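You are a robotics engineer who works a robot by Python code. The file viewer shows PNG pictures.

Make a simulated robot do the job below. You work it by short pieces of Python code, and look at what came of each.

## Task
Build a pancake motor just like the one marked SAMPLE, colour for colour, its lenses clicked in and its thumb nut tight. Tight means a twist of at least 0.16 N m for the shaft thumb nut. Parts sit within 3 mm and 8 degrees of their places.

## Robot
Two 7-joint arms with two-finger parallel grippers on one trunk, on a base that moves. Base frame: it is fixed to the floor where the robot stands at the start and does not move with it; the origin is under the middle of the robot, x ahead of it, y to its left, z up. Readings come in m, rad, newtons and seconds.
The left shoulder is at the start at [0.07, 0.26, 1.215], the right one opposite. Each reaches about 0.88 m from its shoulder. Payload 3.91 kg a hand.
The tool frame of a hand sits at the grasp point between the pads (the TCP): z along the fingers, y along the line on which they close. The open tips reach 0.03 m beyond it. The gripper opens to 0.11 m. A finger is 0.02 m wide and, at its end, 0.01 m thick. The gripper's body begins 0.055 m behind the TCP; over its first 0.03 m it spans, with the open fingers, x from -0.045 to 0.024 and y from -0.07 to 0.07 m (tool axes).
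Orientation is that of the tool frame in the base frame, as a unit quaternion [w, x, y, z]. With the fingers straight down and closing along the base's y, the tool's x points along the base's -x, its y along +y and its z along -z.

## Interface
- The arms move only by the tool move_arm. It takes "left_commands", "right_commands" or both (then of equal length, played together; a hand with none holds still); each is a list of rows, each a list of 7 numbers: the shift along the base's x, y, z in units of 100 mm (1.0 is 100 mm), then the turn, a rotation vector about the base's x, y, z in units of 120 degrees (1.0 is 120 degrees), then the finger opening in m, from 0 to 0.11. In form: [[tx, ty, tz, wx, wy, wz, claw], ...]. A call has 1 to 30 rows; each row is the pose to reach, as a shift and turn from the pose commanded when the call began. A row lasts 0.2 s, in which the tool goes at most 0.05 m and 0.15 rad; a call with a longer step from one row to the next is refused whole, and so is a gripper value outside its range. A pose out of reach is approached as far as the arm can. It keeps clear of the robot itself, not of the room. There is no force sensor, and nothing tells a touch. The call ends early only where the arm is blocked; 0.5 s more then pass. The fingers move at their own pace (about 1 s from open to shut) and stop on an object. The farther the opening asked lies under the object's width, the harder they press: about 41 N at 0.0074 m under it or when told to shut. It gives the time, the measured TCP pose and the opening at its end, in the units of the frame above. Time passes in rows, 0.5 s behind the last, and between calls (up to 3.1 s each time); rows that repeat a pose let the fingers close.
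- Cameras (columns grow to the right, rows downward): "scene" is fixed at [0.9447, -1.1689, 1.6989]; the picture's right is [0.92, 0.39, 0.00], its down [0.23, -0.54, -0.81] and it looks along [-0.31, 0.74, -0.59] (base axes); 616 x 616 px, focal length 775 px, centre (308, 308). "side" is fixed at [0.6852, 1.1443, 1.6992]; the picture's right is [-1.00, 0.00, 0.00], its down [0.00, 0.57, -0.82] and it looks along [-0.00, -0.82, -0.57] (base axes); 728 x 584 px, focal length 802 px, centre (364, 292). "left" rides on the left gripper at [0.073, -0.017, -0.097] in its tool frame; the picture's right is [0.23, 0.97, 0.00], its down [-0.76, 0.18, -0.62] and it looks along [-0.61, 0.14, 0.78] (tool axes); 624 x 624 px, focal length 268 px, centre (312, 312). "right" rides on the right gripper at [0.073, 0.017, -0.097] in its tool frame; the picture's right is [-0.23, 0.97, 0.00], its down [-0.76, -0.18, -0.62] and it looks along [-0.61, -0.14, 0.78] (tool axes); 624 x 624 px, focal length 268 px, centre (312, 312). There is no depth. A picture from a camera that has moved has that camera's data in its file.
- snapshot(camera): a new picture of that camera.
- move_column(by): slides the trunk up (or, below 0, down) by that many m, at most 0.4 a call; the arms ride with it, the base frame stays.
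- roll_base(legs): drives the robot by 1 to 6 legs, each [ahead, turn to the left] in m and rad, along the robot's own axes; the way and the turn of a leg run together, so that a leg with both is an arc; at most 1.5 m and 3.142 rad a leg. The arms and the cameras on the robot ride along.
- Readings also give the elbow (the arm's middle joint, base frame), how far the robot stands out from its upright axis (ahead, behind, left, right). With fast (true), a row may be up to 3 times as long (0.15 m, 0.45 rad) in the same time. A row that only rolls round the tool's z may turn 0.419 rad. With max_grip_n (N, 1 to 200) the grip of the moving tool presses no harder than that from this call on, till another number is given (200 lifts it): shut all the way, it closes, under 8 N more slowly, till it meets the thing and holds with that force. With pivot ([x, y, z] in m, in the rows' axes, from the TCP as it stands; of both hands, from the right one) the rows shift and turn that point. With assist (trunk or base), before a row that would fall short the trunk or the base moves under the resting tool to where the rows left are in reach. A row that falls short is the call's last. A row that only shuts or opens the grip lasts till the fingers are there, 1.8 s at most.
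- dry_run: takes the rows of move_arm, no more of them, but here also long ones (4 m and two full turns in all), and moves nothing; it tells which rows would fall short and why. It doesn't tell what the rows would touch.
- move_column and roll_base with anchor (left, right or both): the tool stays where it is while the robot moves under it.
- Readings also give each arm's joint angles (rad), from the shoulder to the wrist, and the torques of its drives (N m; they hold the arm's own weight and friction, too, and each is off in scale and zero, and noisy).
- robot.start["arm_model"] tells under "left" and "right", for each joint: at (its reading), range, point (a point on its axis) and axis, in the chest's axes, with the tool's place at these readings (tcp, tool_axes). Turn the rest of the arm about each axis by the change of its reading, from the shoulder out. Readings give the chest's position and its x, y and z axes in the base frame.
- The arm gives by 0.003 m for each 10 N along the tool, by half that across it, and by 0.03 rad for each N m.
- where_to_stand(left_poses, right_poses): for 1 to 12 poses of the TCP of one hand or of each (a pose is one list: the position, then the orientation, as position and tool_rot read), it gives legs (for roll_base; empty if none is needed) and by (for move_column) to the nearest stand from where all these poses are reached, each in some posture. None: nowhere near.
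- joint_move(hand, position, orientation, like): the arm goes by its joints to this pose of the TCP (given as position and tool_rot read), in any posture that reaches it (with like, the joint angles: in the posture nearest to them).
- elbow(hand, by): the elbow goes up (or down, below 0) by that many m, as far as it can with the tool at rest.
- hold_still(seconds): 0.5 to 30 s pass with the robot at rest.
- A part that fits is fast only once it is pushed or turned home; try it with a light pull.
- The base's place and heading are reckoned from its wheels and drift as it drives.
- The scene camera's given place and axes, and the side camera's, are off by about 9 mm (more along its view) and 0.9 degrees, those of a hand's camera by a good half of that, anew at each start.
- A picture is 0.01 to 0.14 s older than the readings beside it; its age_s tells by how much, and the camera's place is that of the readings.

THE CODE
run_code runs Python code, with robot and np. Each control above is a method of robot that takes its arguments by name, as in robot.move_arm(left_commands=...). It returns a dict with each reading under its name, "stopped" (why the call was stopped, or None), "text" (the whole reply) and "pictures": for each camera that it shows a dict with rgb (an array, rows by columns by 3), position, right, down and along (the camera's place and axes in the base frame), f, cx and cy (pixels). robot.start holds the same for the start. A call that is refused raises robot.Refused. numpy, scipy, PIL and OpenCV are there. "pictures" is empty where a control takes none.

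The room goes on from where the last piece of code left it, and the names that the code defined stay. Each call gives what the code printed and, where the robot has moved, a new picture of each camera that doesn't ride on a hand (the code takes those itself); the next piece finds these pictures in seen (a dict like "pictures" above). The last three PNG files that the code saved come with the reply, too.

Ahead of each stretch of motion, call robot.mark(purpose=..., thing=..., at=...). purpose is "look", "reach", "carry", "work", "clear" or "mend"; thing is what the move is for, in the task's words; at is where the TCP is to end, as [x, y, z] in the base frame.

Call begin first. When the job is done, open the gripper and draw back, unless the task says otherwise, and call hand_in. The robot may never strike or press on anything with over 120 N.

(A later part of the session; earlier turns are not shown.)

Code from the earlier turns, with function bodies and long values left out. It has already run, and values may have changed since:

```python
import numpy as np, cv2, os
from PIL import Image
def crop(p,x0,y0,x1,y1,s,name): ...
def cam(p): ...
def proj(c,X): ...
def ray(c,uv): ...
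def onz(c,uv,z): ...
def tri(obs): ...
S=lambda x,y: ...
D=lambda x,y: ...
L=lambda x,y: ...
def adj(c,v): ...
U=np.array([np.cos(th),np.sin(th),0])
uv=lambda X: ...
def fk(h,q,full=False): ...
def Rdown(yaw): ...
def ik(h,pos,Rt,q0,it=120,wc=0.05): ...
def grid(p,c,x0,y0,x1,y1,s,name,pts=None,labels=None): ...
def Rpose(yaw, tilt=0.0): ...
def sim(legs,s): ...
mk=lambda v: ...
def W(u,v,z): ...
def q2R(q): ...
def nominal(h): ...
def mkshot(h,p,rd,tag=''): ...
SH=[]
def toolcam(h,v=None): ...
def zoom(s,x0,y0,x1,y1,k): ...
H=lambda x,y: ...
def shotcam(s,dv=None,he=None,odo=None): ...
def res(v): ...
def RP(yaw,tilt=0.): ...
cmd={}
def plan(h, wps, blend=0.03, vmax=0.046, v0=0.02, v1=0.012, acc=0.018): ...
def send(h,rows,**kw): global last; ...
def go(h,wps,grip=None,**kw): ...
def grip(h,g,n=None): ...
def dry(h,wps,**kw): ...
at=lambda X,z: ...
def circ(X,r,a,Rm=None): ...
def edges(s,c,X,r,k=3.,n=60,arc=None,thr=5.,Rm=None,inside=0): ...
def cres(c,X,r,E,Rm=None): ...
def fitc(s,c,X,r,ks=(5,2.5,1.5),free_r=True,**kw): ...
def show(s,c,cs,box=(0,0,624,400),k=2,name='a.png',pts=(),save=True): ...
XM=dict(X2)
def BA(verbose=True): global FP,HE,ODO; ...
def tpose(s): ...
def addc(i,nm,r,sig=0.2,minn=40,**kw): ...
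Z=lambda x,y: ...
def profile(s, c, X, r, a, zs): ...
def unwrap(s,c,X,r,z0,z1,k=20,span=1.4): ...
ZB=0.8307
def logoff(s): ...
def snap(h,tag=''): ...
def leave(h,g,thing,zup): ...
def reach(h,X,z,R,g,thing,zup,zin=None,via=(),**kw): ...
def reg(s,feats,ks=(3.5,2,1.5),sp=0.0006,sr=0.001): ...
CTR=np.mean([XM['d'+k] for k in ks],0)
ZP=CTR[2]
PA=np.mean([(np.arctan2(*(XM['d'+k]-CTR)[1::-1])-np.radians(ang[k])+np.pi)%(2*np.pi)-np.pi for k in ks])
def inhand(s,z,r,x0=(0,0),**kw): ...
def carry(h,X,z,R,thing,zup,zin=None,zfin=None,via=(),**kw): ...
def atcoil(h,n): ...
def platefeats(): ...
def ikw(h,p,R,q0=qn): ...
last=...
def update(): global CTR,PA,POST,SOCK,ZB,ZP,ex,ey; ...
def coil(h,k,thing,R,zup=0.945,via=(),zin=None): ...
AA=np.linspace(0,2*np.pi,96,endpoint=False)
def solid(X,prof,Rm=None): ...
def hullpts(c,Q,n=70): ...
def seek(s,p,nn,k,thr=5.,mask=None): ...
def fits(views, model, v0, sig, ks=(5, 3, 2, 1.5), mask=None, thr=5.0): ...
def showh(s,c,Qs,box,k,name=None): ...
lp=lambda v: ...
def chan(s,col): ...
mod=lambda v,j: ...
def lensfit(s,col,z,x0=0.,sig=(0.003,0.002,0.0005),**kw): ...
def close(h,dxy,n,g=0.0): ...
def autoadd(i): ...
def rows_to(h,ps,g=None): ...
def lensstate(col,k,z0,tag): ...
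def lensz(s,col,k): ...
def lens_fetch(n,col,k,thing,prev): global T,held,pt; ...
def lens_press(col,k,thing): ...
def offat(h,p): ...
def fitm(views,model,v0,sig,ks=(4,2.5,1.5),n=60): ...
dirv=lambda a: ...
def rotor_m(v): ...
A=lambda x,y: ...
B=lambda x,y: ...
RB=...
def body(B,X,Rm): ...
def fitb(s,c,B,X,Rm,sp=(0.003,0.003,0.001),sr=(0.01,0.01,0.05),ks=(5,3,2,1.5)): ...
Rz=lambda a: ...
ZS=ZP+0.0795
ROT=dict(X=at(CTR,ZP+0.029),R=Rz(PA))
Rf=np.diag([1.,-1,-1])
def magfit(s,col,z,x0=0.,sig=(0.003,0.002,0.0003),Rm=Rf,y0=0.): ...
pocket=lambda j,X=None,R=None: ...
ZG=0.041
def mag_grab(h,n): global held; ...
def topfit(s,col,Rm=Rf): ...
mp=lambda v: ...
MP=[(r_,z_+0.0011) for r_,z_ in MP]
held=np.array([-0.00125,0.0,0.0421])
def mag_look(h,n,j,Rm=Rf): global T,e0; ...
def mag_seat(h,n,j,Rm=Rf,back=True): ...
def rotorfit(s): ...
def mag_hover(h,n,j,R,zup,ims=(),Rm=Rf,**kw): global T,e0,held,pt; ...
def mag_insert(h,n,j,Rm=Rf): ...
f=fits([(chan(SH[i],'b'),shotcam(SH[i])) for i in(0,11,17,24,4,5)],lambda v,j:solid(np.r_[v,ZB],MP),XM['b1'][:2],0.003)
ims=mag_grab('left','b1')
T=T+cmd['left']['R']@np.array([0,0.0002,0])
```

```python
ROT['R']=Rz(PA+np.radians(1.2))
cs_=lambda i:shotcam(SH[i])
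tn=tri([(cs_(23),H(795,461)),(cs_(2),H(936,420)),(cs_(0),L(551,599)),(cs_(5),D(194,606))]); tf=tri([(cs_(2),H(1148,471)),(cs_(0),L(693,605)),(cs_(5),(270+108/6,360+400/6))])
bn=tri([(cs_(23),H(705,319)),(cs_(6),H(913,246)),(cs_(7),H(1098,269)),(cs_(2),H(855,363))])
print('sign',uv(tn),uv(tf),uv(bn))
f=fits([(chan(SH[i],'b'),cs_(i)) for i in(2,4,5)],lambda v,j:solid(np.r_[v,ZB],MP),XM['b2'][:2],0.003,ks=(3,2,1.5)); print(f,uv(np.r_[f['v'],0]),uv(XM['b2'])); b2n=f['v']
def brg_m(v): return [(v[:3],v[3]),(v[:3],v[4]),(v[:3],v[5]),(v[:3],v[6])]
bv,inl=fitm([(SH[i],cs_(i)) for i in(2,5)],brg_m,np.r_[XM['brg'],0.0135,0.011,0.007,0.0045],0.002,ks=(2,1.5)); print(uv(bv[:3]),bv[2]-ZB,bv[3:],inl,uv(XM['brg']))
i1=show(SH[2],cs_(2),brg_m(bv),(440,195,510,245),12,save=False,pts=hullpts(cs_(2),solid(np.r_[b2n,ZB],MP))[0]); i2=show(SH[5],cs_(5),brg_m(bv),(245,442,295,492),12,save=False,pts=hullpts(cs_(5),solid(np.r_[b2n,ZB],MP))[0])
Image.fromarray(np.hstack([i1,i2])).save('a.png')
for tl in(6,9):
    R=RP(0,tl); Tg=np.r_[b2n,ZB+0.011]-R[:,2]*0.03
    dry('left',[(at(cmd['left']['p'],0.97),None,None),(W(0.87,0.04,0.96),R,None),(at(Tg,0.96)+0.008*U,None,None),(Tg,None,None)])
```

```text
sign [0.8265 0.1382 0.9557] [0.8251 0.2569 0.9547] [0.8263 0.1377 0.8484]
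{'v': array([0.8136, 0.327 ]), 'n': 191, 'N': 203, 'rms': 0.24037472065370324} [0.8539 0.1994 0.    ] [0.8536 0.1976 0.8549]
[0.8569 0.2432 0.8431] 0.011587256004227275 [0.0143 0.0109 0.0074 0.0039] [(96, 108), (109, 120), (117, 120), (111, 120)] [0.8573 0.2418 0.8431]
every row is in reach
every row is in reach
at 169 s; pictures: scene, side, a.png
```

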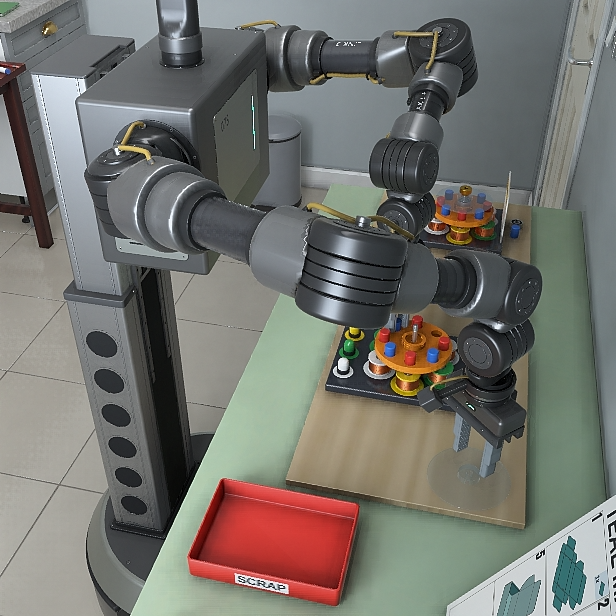

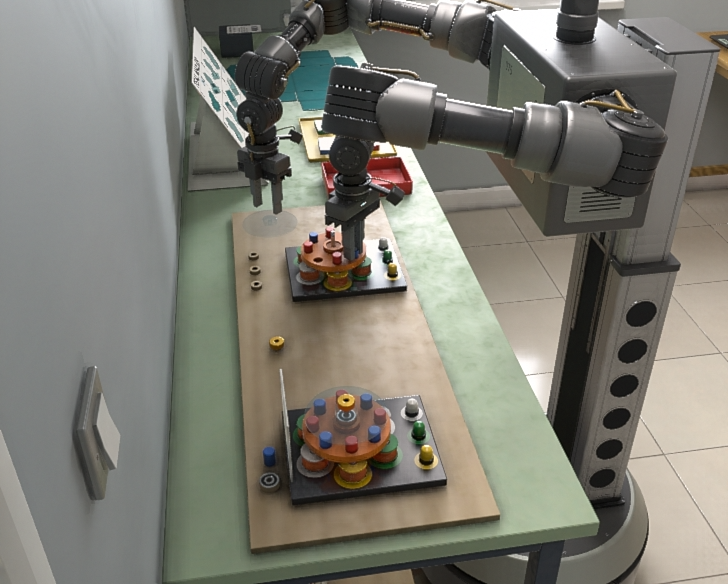

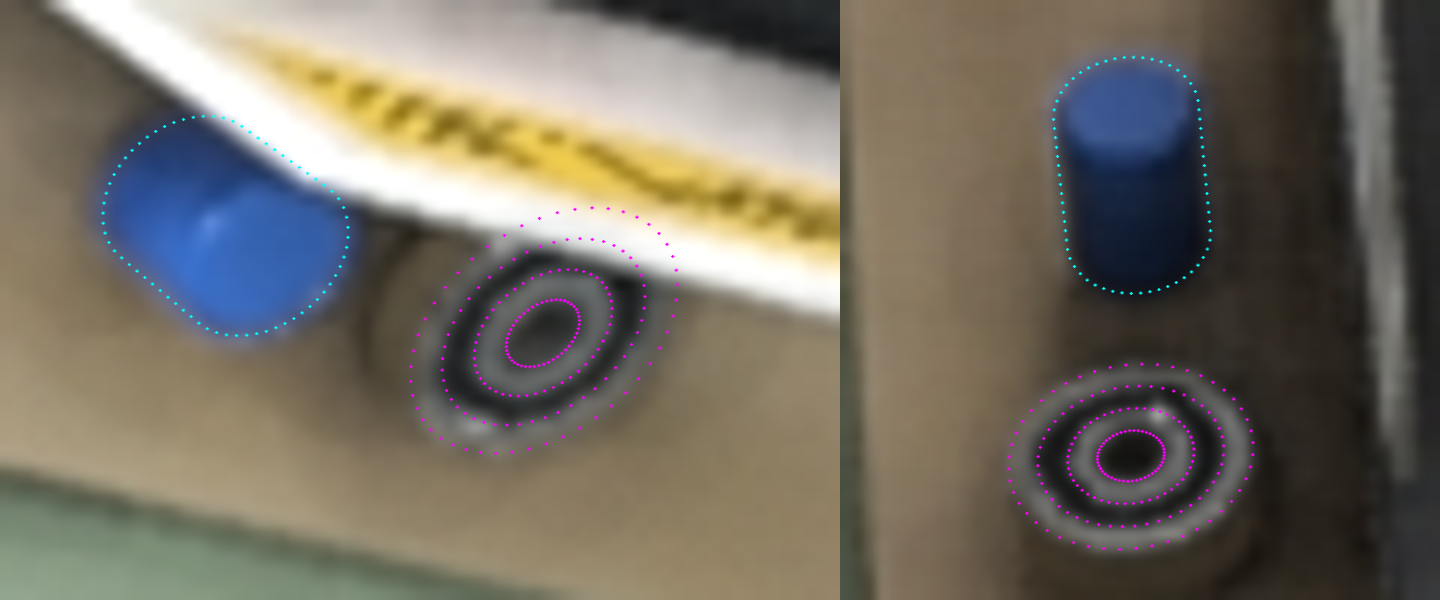

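```python
XM['b2'][:2]=b2n; XM['brg']=bv[:3].copy()
Rb=RP(0,7); Gb=np.r_[b2n,ZB+0.013]-Rb[:,2]*0.03; of=offat('left',0); print(uv(of))
leave('left',0.026,'blue magnet',0.96)
robot.mark(purpose='reach',thing='blue magnet',at=Gb.tolist())
go('left',[(at(cmd['left']['p'],0.97),None,None),(W(0.868,0.05,0.965),Rb,None),(at(Gb-of,0.95)+0.004*U,None,None),(Gb-of+[0,0,0.025],None,None)],blend=[0.025,0.08,0.03],v1=0.008)
s=snap('left','pre b2'); print(uv(s['p']-Gb)*1e3); crop(s,0,0,624,400,2,'a.png')
r=robot.snapshot(camera='side')['pictures']['side']; c5=cs_(5)
show(r,c5,[],(215,340,325,500),6,'b.png',pts=[proj(c5,s['p']+s['R']@np.array([x,y,z])) for x in(-.01,.01) for y in(-.023,.023) for z in(0.03,)]+[proj(c5,s['p']+s['R']@np.array([x,y,z])) for x in(-.024,.024) for y in(.055,) for z in(-0.055,-0.085)]);
```

```text
[-0.0011 -0.0008  0.0006]
left 1 rows t 169.3 uv [ 0.663  -0.2528  0.9198] err mm [-1.2 -1.5 -0.5] mrad [-1. -2.  2.] gap 0.0258 q [ 1.77 -0.17 -1.93  1.74 -1.15  0.13  2.69] cz 1.2142
left 15 rows t 172.8 uv [0.8587 0.2002 0.8987] err mm [-0.1  0.8 -1.7] mrad [-5.  1.  0.] gap 0.0258 q [ 1.71  0.49 -2.29  1.01 -1.18  0.51  2.1 ] cz 1.2161
[ 1.4665  1.8715 22.7446]
at 173 s; pictures: scene, side, a.png, b.png
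```

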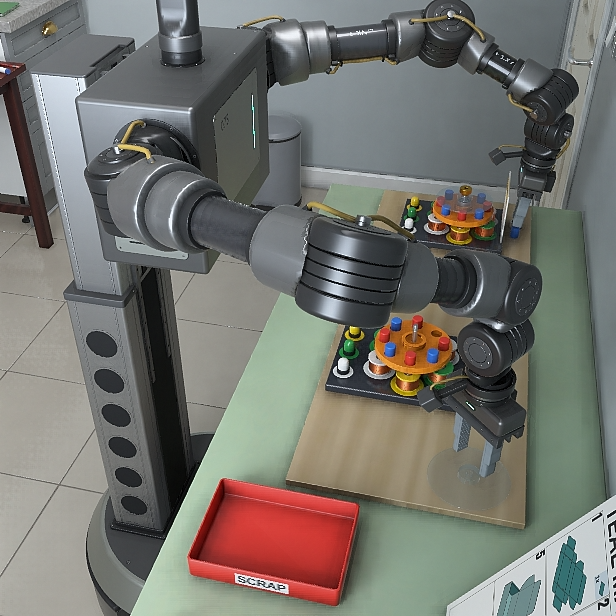

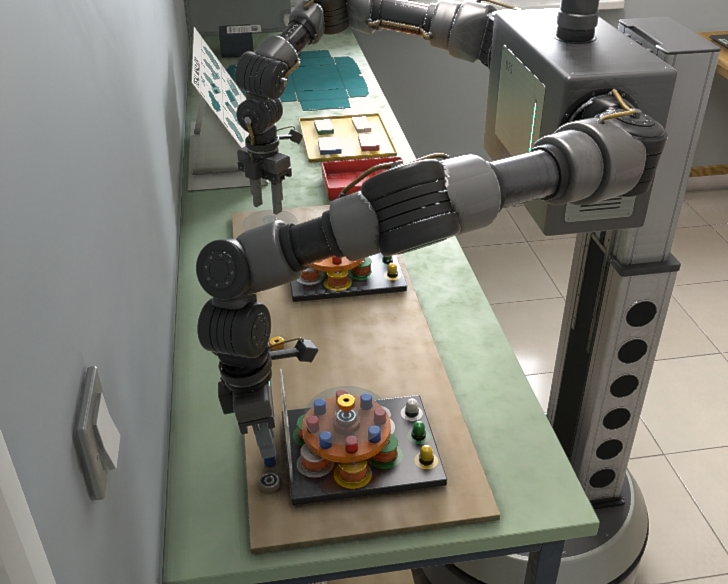

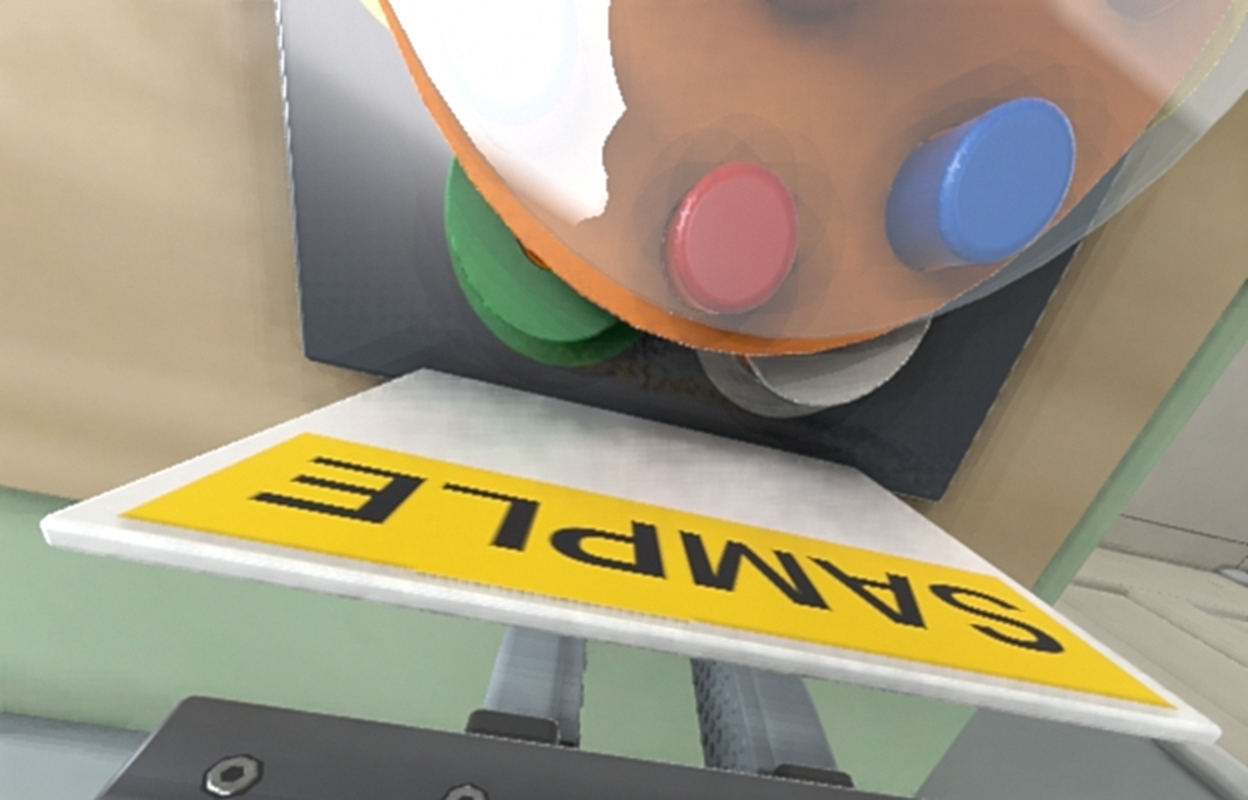

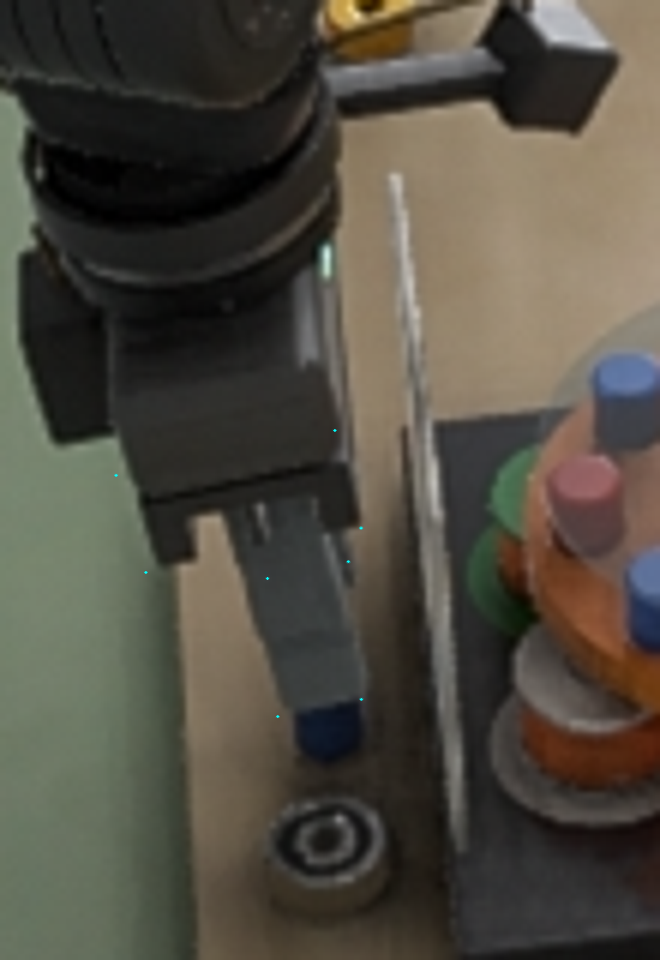

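```python
T=cmd['left']['p']+Gb-s['p']
go('left',[(T+[0,0,0.015],None,None),(T,None,None)],blend=0.005,v0=0.008,v1=0.006,acc=0.004)
s1=snap('left','down b2'); print(uv(s1['p']-Gb)*1e3,s1['tq'])
grip('left',0.0,18)
s2=snap('left','hold b2'); print(uv(s2['p']-Gb)*1e3,s2['tq'])
if not 0.015<last['left_finger_gap']<0.019: raise RuntimeError('grip')
pg=(s1['p']+2*s2['p'])/3; held=Rb.T@(np.r_[b2n,ZB]-pg); held[1]=0; Rm=Rb.T.copy(); print(held*1e3)
Rp=RP(-45,7); pk=pocket(1); o=-Rp@held; Th=at(pk+o,pk[2]+0.005+o[2])-offat('left',0)
robot.mark(purpose='carry',thing='blue magnet',at=(pk+o-[0,0,0.008]).tolist())
p0=cmd['left']['p']
go('left',[(at(p0,0.945)+0.006*U,None,None),(W(0.866,0.04,0.96),Rb,None),(at(Th,0.968),Rp,None),(Th,None,None)],blend=[0.035,0.06,0.022],v1=0.005,acc=0.012)
s=snap('left','hover b2'); reg(s,platefeats()); logoff(s); tc=toolcam('left'); ax=Rb.T@U
f=fits([(chan(s,'b'),tc)],lambda v,j:solid(held+ax*v[0]+[0,v[1],0],MP,Rm),[0,0],(0.003,0.0004)); print(f); held=held+ax*f['v'][0]+[0,f['v'][1],0]
X,Rr,m=rotorfit(s); pt,Rt=tpose(s); dlt=pocket(1,X,Rr)-(pt+Rt@held); T=cmd['left']['p']+dlt; e0=pt-cmd['left']['p']; print('delta',uv(dlt)*1e3,'off',uv(e0)*1e3)
showh(s,tc,[solid(held,MP,Rm)],(260,210,380,340),7,'b.png'); show(s,shotcam(s),[(a,b,Rr) for a,b,_ in body(RB[:10],X,Rr)]);
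```

```text
left 3 rows t 173.8 uv [0.8572 0.1984 0.8759] err mm [-2.  -0.4  0.8] mrad [-3.  0.  2.] gap 0.0258 q [ 1.67  0.49 -2.28  1.   -1.15  0.48  2.11] cz 1.216
[-1.097  -1.7057  2.4521] [20.75 -3.79  3.54 -7.24 -0.21  0.16 -0.18]
left 1 rows t 174.7 uv [0.8572 0.1984 0.8759] err mm [-2.1 -0.6  0.4] mrad [-5.  1.  0.] gap 0.0169 q [ 1.67  0.49 -2.28  1.   -1.15  0.48  2.11] cz 1.216
[-1.1687 -1.9523  2.0829] [20.52 -3.35  3.87 -7.1  -0.33  0.1  -0.11]
[-2.9894  0.     44.9531]
left 16 rows t 178.3 uv [ 0.7329 -0.2538  0.9381] err mm [-1.5 -0.2  0.8] mrad [-5. -2.  1.] gap 0.0168 q [ 1.8  -0.24 -2.01  1.35 -1.21  0.41  2.37] cz 1.2148
reg [-0.28  0.23 -0.46] [-0.6  0.1 -1.1] inl [(33, 47), (19, 36), (21, 46), (7, 26), (19, 34), (46, 60), (28, 28), (63, 73), (65, 71)]
{'v': array([ 0.0011, -0.0001]), 'n': 34, 'N': 52, 'rms': 0.3030497215139308}
body d [-0.43  0.16 -0.39] rot deg [ 0.22 -0.48 -0.47] [(24, 33), (39, 48), (40, 59)]
rotor turn 0.73 rel [-0.4   0.23 28.81] axis [-0.0088 -0.0024  1.    ]
delta [-0.8276  0.0091 -5.0726] off [-1.2345  0.2554  0.6989]
at 178 s; pictures: scene, side, b.png, a.png
```

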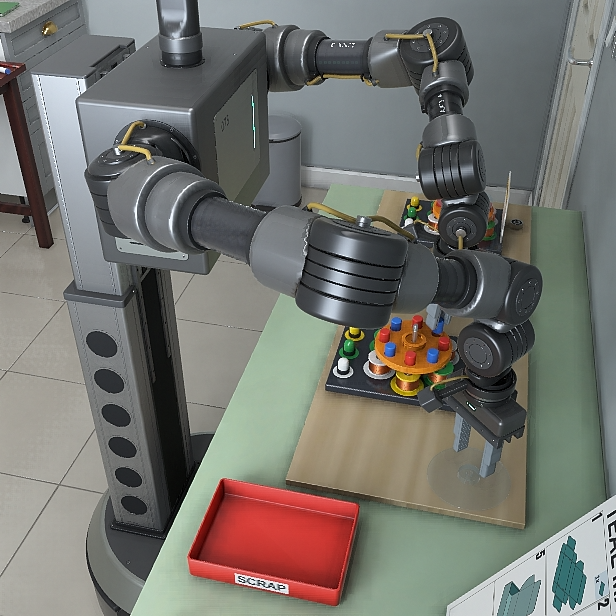

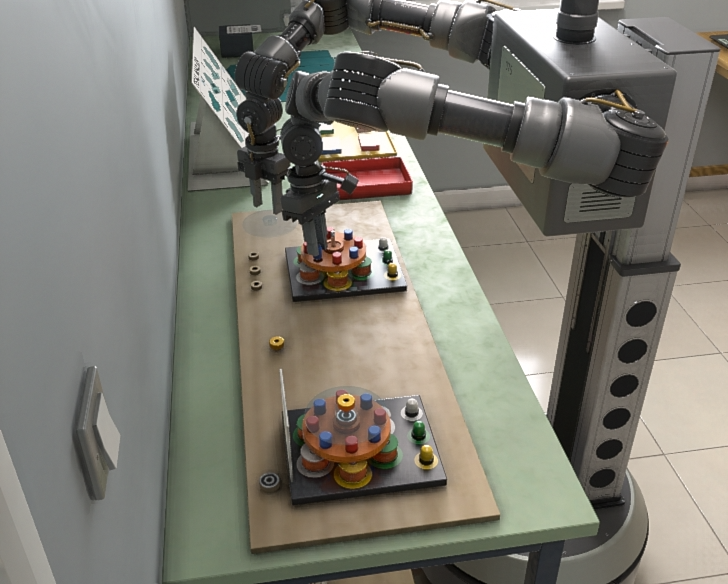

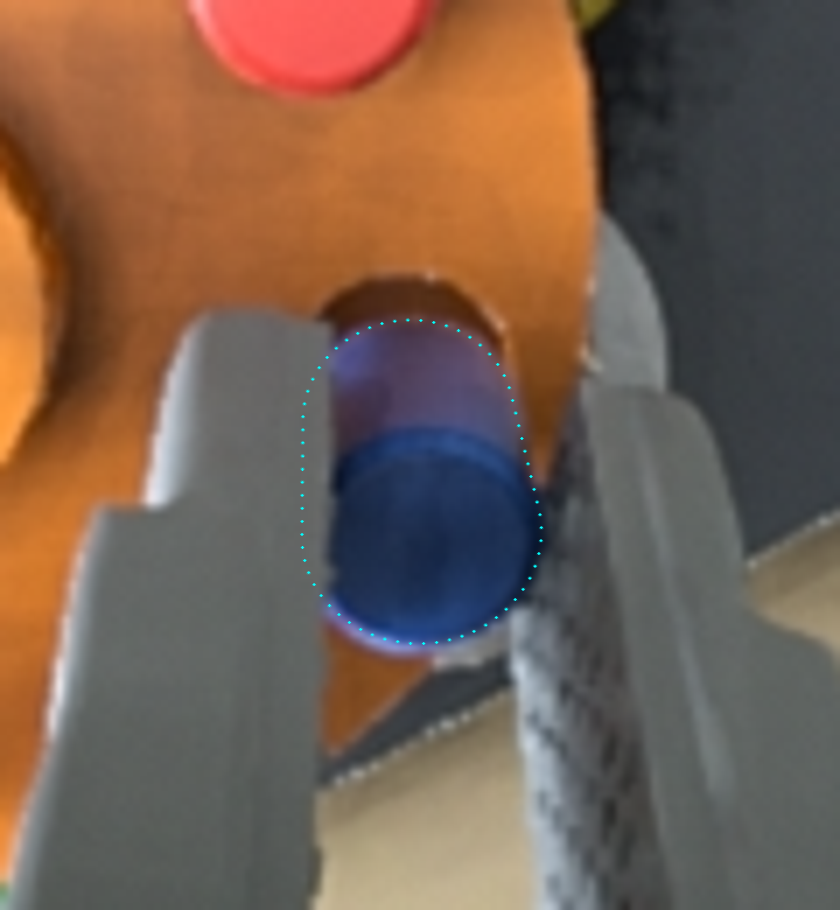

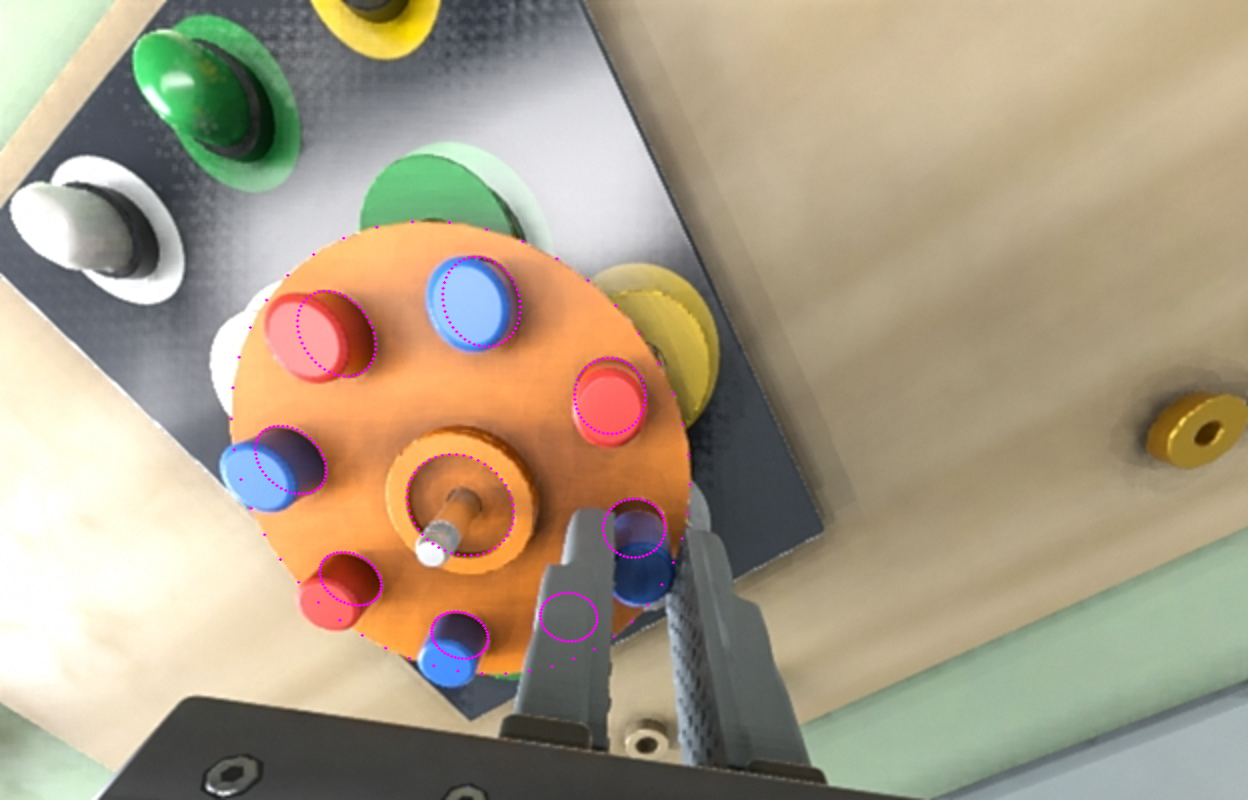

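```python
held=held+ax*0.0005; T=cmd['left']['p']+pocket(1,X,Rr)-(pt+Rt@held); print(uv(T-cmd['left']['p'])*1e3)
showh(s,tc,[solid(held,MP,Rm)],(260,210,380,340),7,'a.png')
mag_insert('left','b2',1,Rm)
```

```text
[-1.1814  0.3623 -5.0749]
left 1 rows t 178.8 uv [ 0.7317 -0.2534  0.935 ] err mm [-0.7  0.6  0.9] mrad [-5. -2.  1.] gap 0.0168 q [ 1.8  -0.24 -2.01  1.36 -1.21  0.41  2.37] cz 1.2147
reg [-0.6   0.15 -0.6 ] [-0.7  0.4 -1. ] inl [(31, 49), (13, 37), (14, 38), (7, 26), (19, 39), (43, 58), (28, 28), (68, 75), (67, 71)]
body d [-0.34  0.29 -0.22] rot deg [ 0.27 -0.51  0.29] [(19, 31), (36, 48), (34, 58)]
rotor turn 1.02 rel [-0.29  0.34 28.98] axis [-0.0095 -0.0034  0.9999]
delta [-0.4926 -0.1457 -1.5425] off [-0.8281  0.6683  0.4656] [18.14  1.42  6.35 -5.6  -0.28  0.08 -0.11]
left 5 rows t 180.1 uv [ 0.7319 -0.2542  0.9259] err mm [-0.7 -0.7  1.5] mrad [-3.  2.  3.] gap 0.0168 q [ 1.78 -0.25 -2.02  1.34 -1.2   0.4   2.37] cz 1.2147
reg [-0.38  0.33 -0.81] [-0.6 -0.2 -0.7] inl [(29, 42), (16, 29), (12, 34), (9, 26), (19, 42), (47, 56), (21, 21), (50, 58), (65, 72)]
body d [-0.36 -0.08 -0.36] rot deg [ 0.33 -0.32 -0.  ] [(36, 47), (31, 57)]
rotor turn 1.02 rel [-0.36 -0.02 28.84] axis [-0.0064 -0.0049  1.    ]
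magnet foot vs pocket mouth [ 0.8649 -1.3911 -7.7192] dev [ 0.3097 -1.2412 -0.3108] [18.31 -0.04  6.22 -6.24 -0.06  0.09 -0.14]
at 180 s; pictures: scene, side, a.png, b.png, c.png
```

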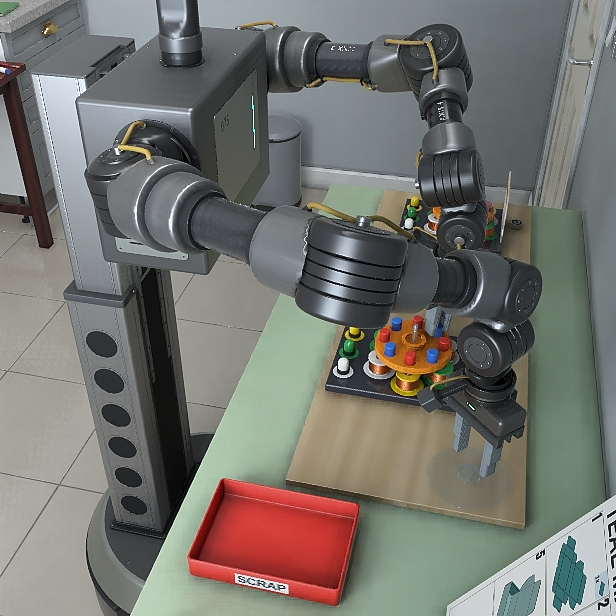

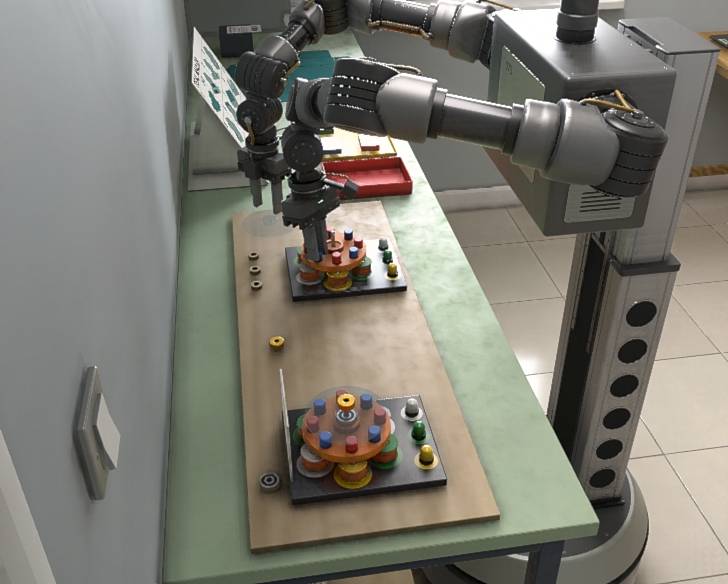

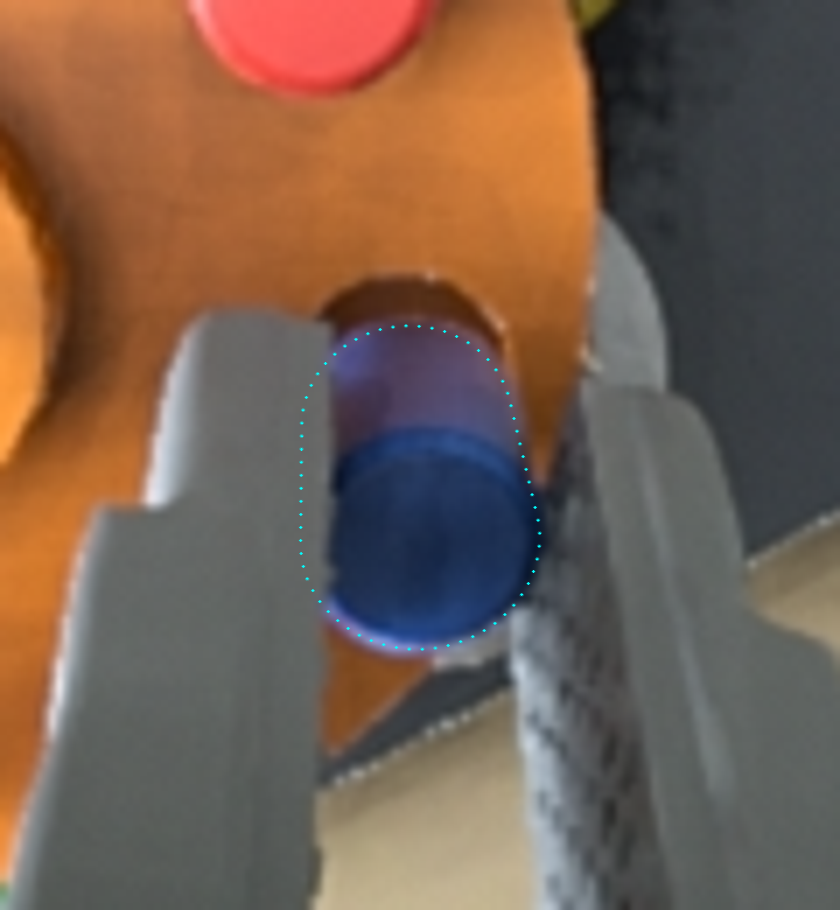

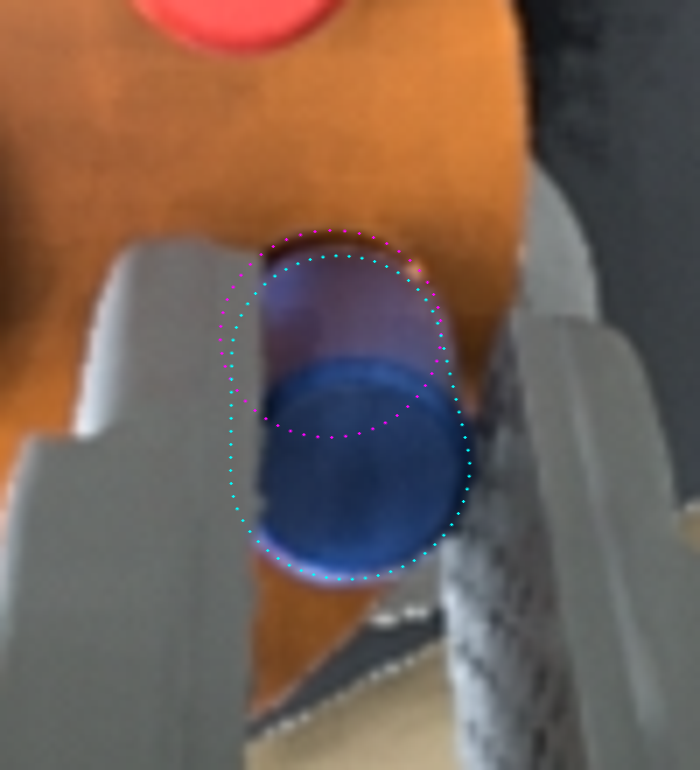

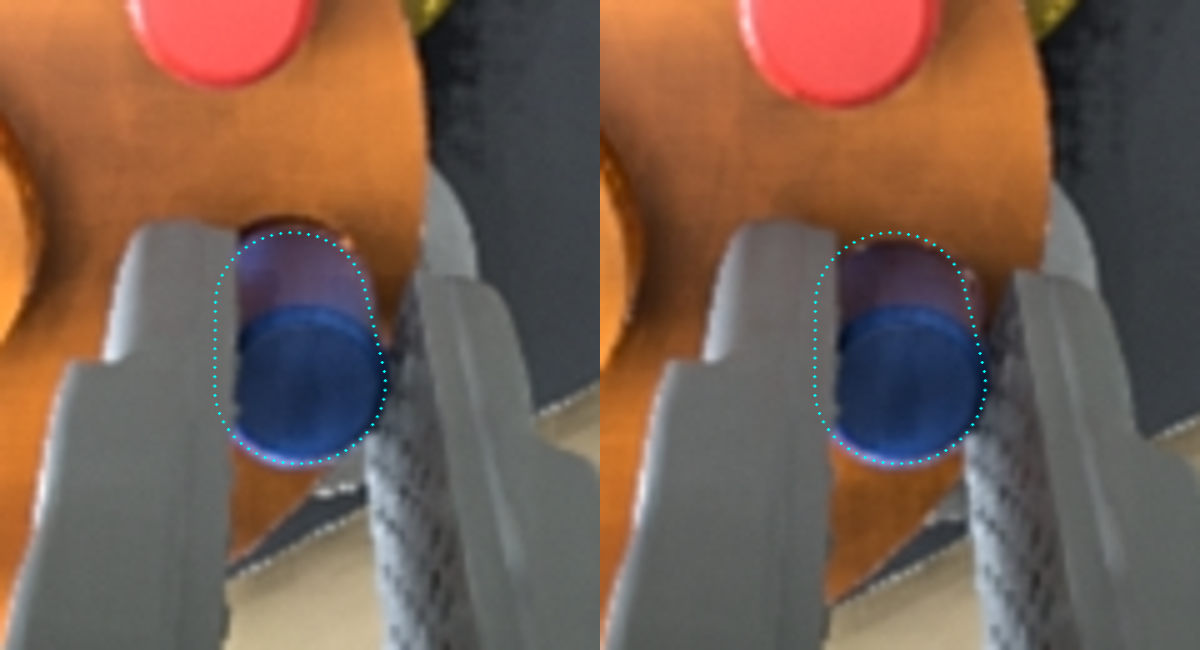

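```python
Rb=RP(0,4.5); Gb=at(XM['brg'],ZB+0.0055)-Rb[:,2]*0.03; of=offat('left',0)
wp=[(at(cmd['left']['p'],0.97),None,None),(W(0.87,0.06,0.965),Rb,0.042),(at(Gb-of,0.945)+0.005*U,None,None),(Gb-of+[0,0,0.014],None,None)]
dry('left',wp+[(Gb,None,None)],blend=[0.025,0.08,0.035,0.0])
leave('left',0.026,'blue magnet',0.96)
robot.mark(purpose='reach',thing='bearing',at=Gb.tolist())
go('left',wp,blend=[0.025,0.08,0.035],v1=0.006,acc=0.012)
s=snap('left','pre brg'); print(uv(s['p']-Gb)*1e3); crop(s,0,0,624,400,2,'a.png')
r=robot.snapshot(camera='side')['pictures']['side']
show(r,c5,[],(215,360,325,520),6,'b.png',pts=[proj(c5,s['p']+s['R']@np.array([x,y,z])) for x in(-.01,.01) for y in(-.031,.031) for z in(0.03,)]);
```

```text
every row is in reach
left 1 rows t 180.9 uv [ 0.7319 -0.2542  0.9259] err mm [-1.2 -0.1  0. ] mrad [-4.  2. -0.] gap 0.026 q [ 1.78 -0.25 -2.02  1.34 -1.2   0.4   2.37] cz 1.2147
left 17 rows t 184.6 uv [0.8604 0.244  0.8803] err mm [-0.3 -0.6  0.5] mrad [ 2. -0. -2.] gap 0.0421 q [ 1.67  0.56 -2.25  0.95 -1.17  0.46  1.99] cz 1.2117
[ 1.1731  0.8251 13.6777]
at 185 s; pictures: scene, side, a.png, b.png
```

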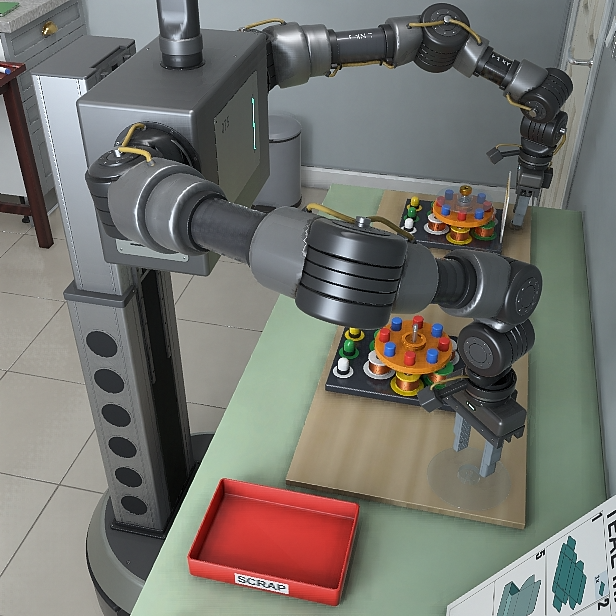

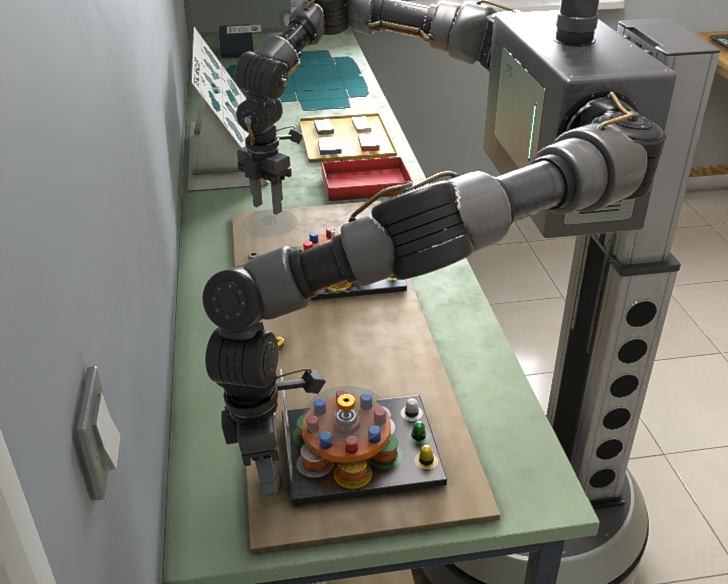

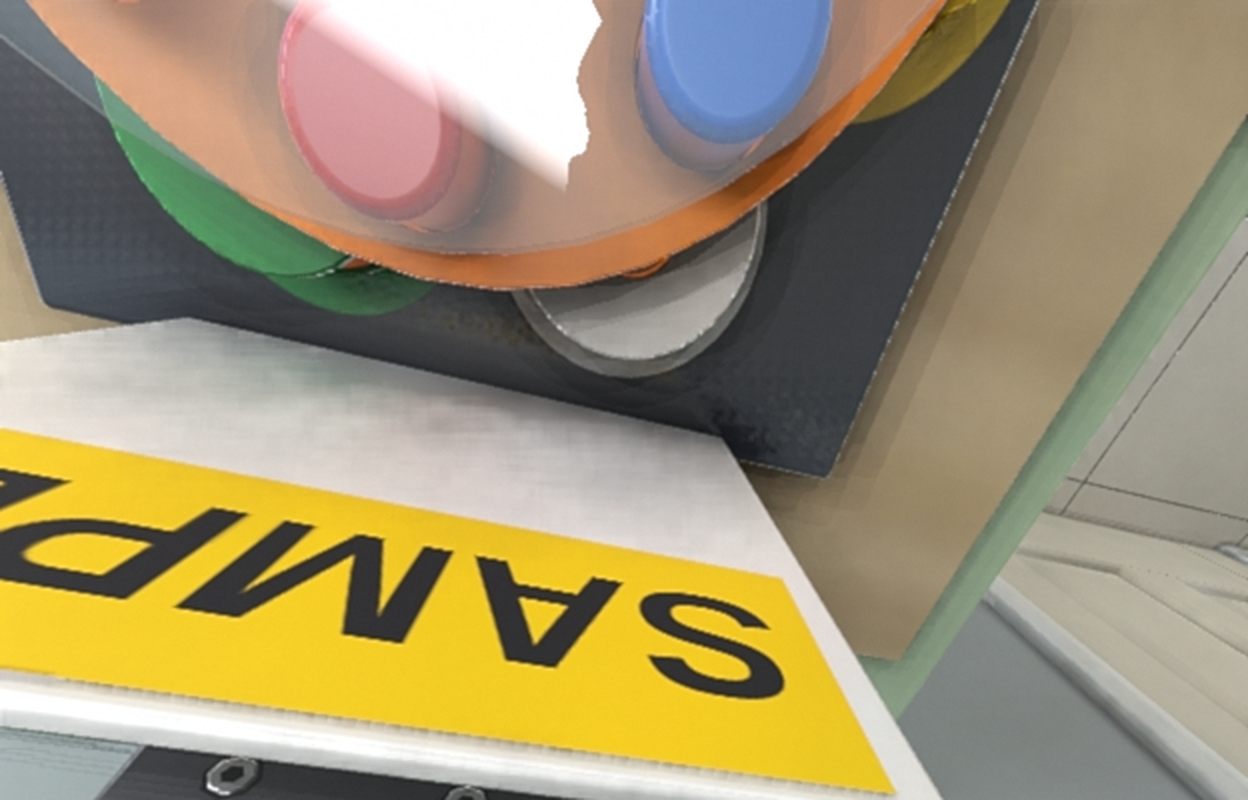

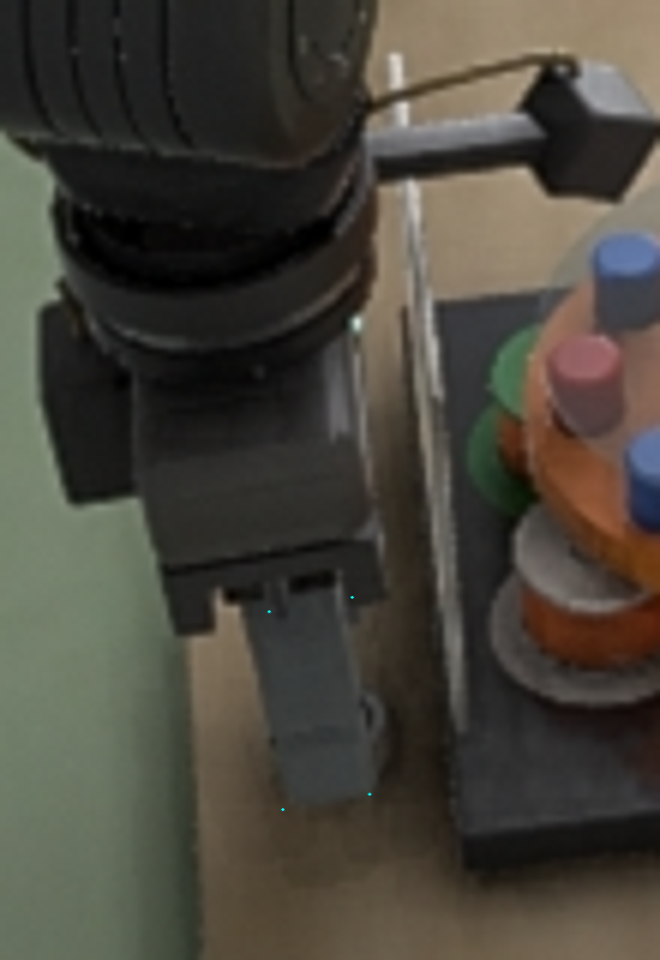

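```python
T=cmd['left']['p']+(Gb-s['p'])*[0.5,0.5,1]
go('left',[(T,None,None)],v0=0.008,v1=0.005,acc=0.004)
s1=snap('left','down brg'); d_=Gb-s1['p']; print(uv(-d_)*1e3,s1['tq'])
if abs(d_[2])>0.0013 or abs(d_@U)>0.0025:
    send('left',rows_to('left',[cmd['left']['p']+d_*0.8])+rows_to('left',[cmd['left']['p']+d_*0.8],0.0),max_grip_n=30); w_=0
else: grip('left',0.0,30); w_=1
s2=snap('left','hold brg'); print(uv(s2['p']-Gb)*1e3,s2['tq'])
if not 0.025<last['left_finger_gap']<0.0295: raise RuntimeError('grip')
pg=(w_*s1['p']+2*s2['p'])/(2+w_); held=Rb.T@(at(XM['brg'],ZB)-pg); held[1]=0; Rm=Rb.T.copy(); print(held*1e3)
Rp=RP(-45,4.5); o=-Rp@held; Th=at(CTR+o,ZS+0.005+o[2])-offat('left',0)
robot.mark(purpose='carry',thing='bearing',at=(at(CTR,ZP+0.047)+o).tolist())
p0=cmd['left']['p']
go('left',[(at(p0,0.94)+0.007*U,None,None),(W(0.868,0.05,0.96),Rb,None),(at(Th,0.99),Rp,None),(Th,None,None)],blend=[0.035,0.06,0.02],v1=0.005,acc=0.012)
s=snap('left','hover brg'); reg(s,platefeats()); logoff(s); tc=toolcam('left'); ax=Rb.T@U; up=Rb.T@np.array([0,0,1.])
def bm(v): 
    c_=held+ax*v[0]+[0,v[1],0]+up*0.012; return [(c_,v[2+k],dict(Rm=Rm)) for k in range(3)]
bv,inl=fitm([(s,tc)],bm,[0,0,0.0109,0.0074,0.0042],[0.003,0.001,.0005,.0005,.0005],ks=(4,2.5,1.5)); print(bv*1e3,inl)
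show(s,tc,[(a,b,Rm) for a,b,_ in bm(bv)],(270,220,380,330),8,'b.png',pts=proj(tc,circ(held+ax*bv[0]+[0,bv[1],0],0.014,AA[::2],Rm))); crop(s,0,0,624,400,2,'a.png')
```

```text
left 3 rows t 185.7 uv [0.8598 0.2436 0.8666] err mm [-0.4 -0.8  1.5] mrad [ 2. -0. -4.] gap 0.0421 q [ 1.65  0.56 -2.25  0.93 -1.15  0.45  1.99] cz 1.2117
[ 0.023  -0.4925  1.189 ] [20.14 -4.04  3.62 -7.2  -0.19  0.13 -0.18]
left 1 rows t 186.7 uv [0.8598 0.2436 0.8666] err mm [-0.4 -0.9  1. ] mrad [ 2. -0. -4.] gap 0.0268 q [ 1.65  0.56 -2.25  0.93 -1.15  0.45  1.99] cz 1.2118
[ 0.0275 -0.5904  0.6715] [20.13 -2.7   3.92 -6.75 -0.07  0.01 -0.13]
[-0.4718  0.     36.3265]
left 18 rows t 190.8 uv [ 0.6989 -0.2889  0.9678] err mm [-2.7 -1.7  0.6] mrad [-3.  1. -3.] gap 0.0268 q [ 1.86 -0.28 -1.92  1.44 -1.23  0.39  2.51] cz 1.2136
reg [-0.25 -0.44 -0.49] [-0.6  0.3 -0.2] inl [(41, 58), (33, 45), (19, 37), (12, 43), (15, 40), (28, 42), (48, 48), (80, 80), (71, 73)]
[ 0.9839 -0.0563 11.2499  6.9958  4.5243] [(43, 60), (51, 60), (35, 60)]
at 191 s; pictures: scene, side, b.png, a.png
```

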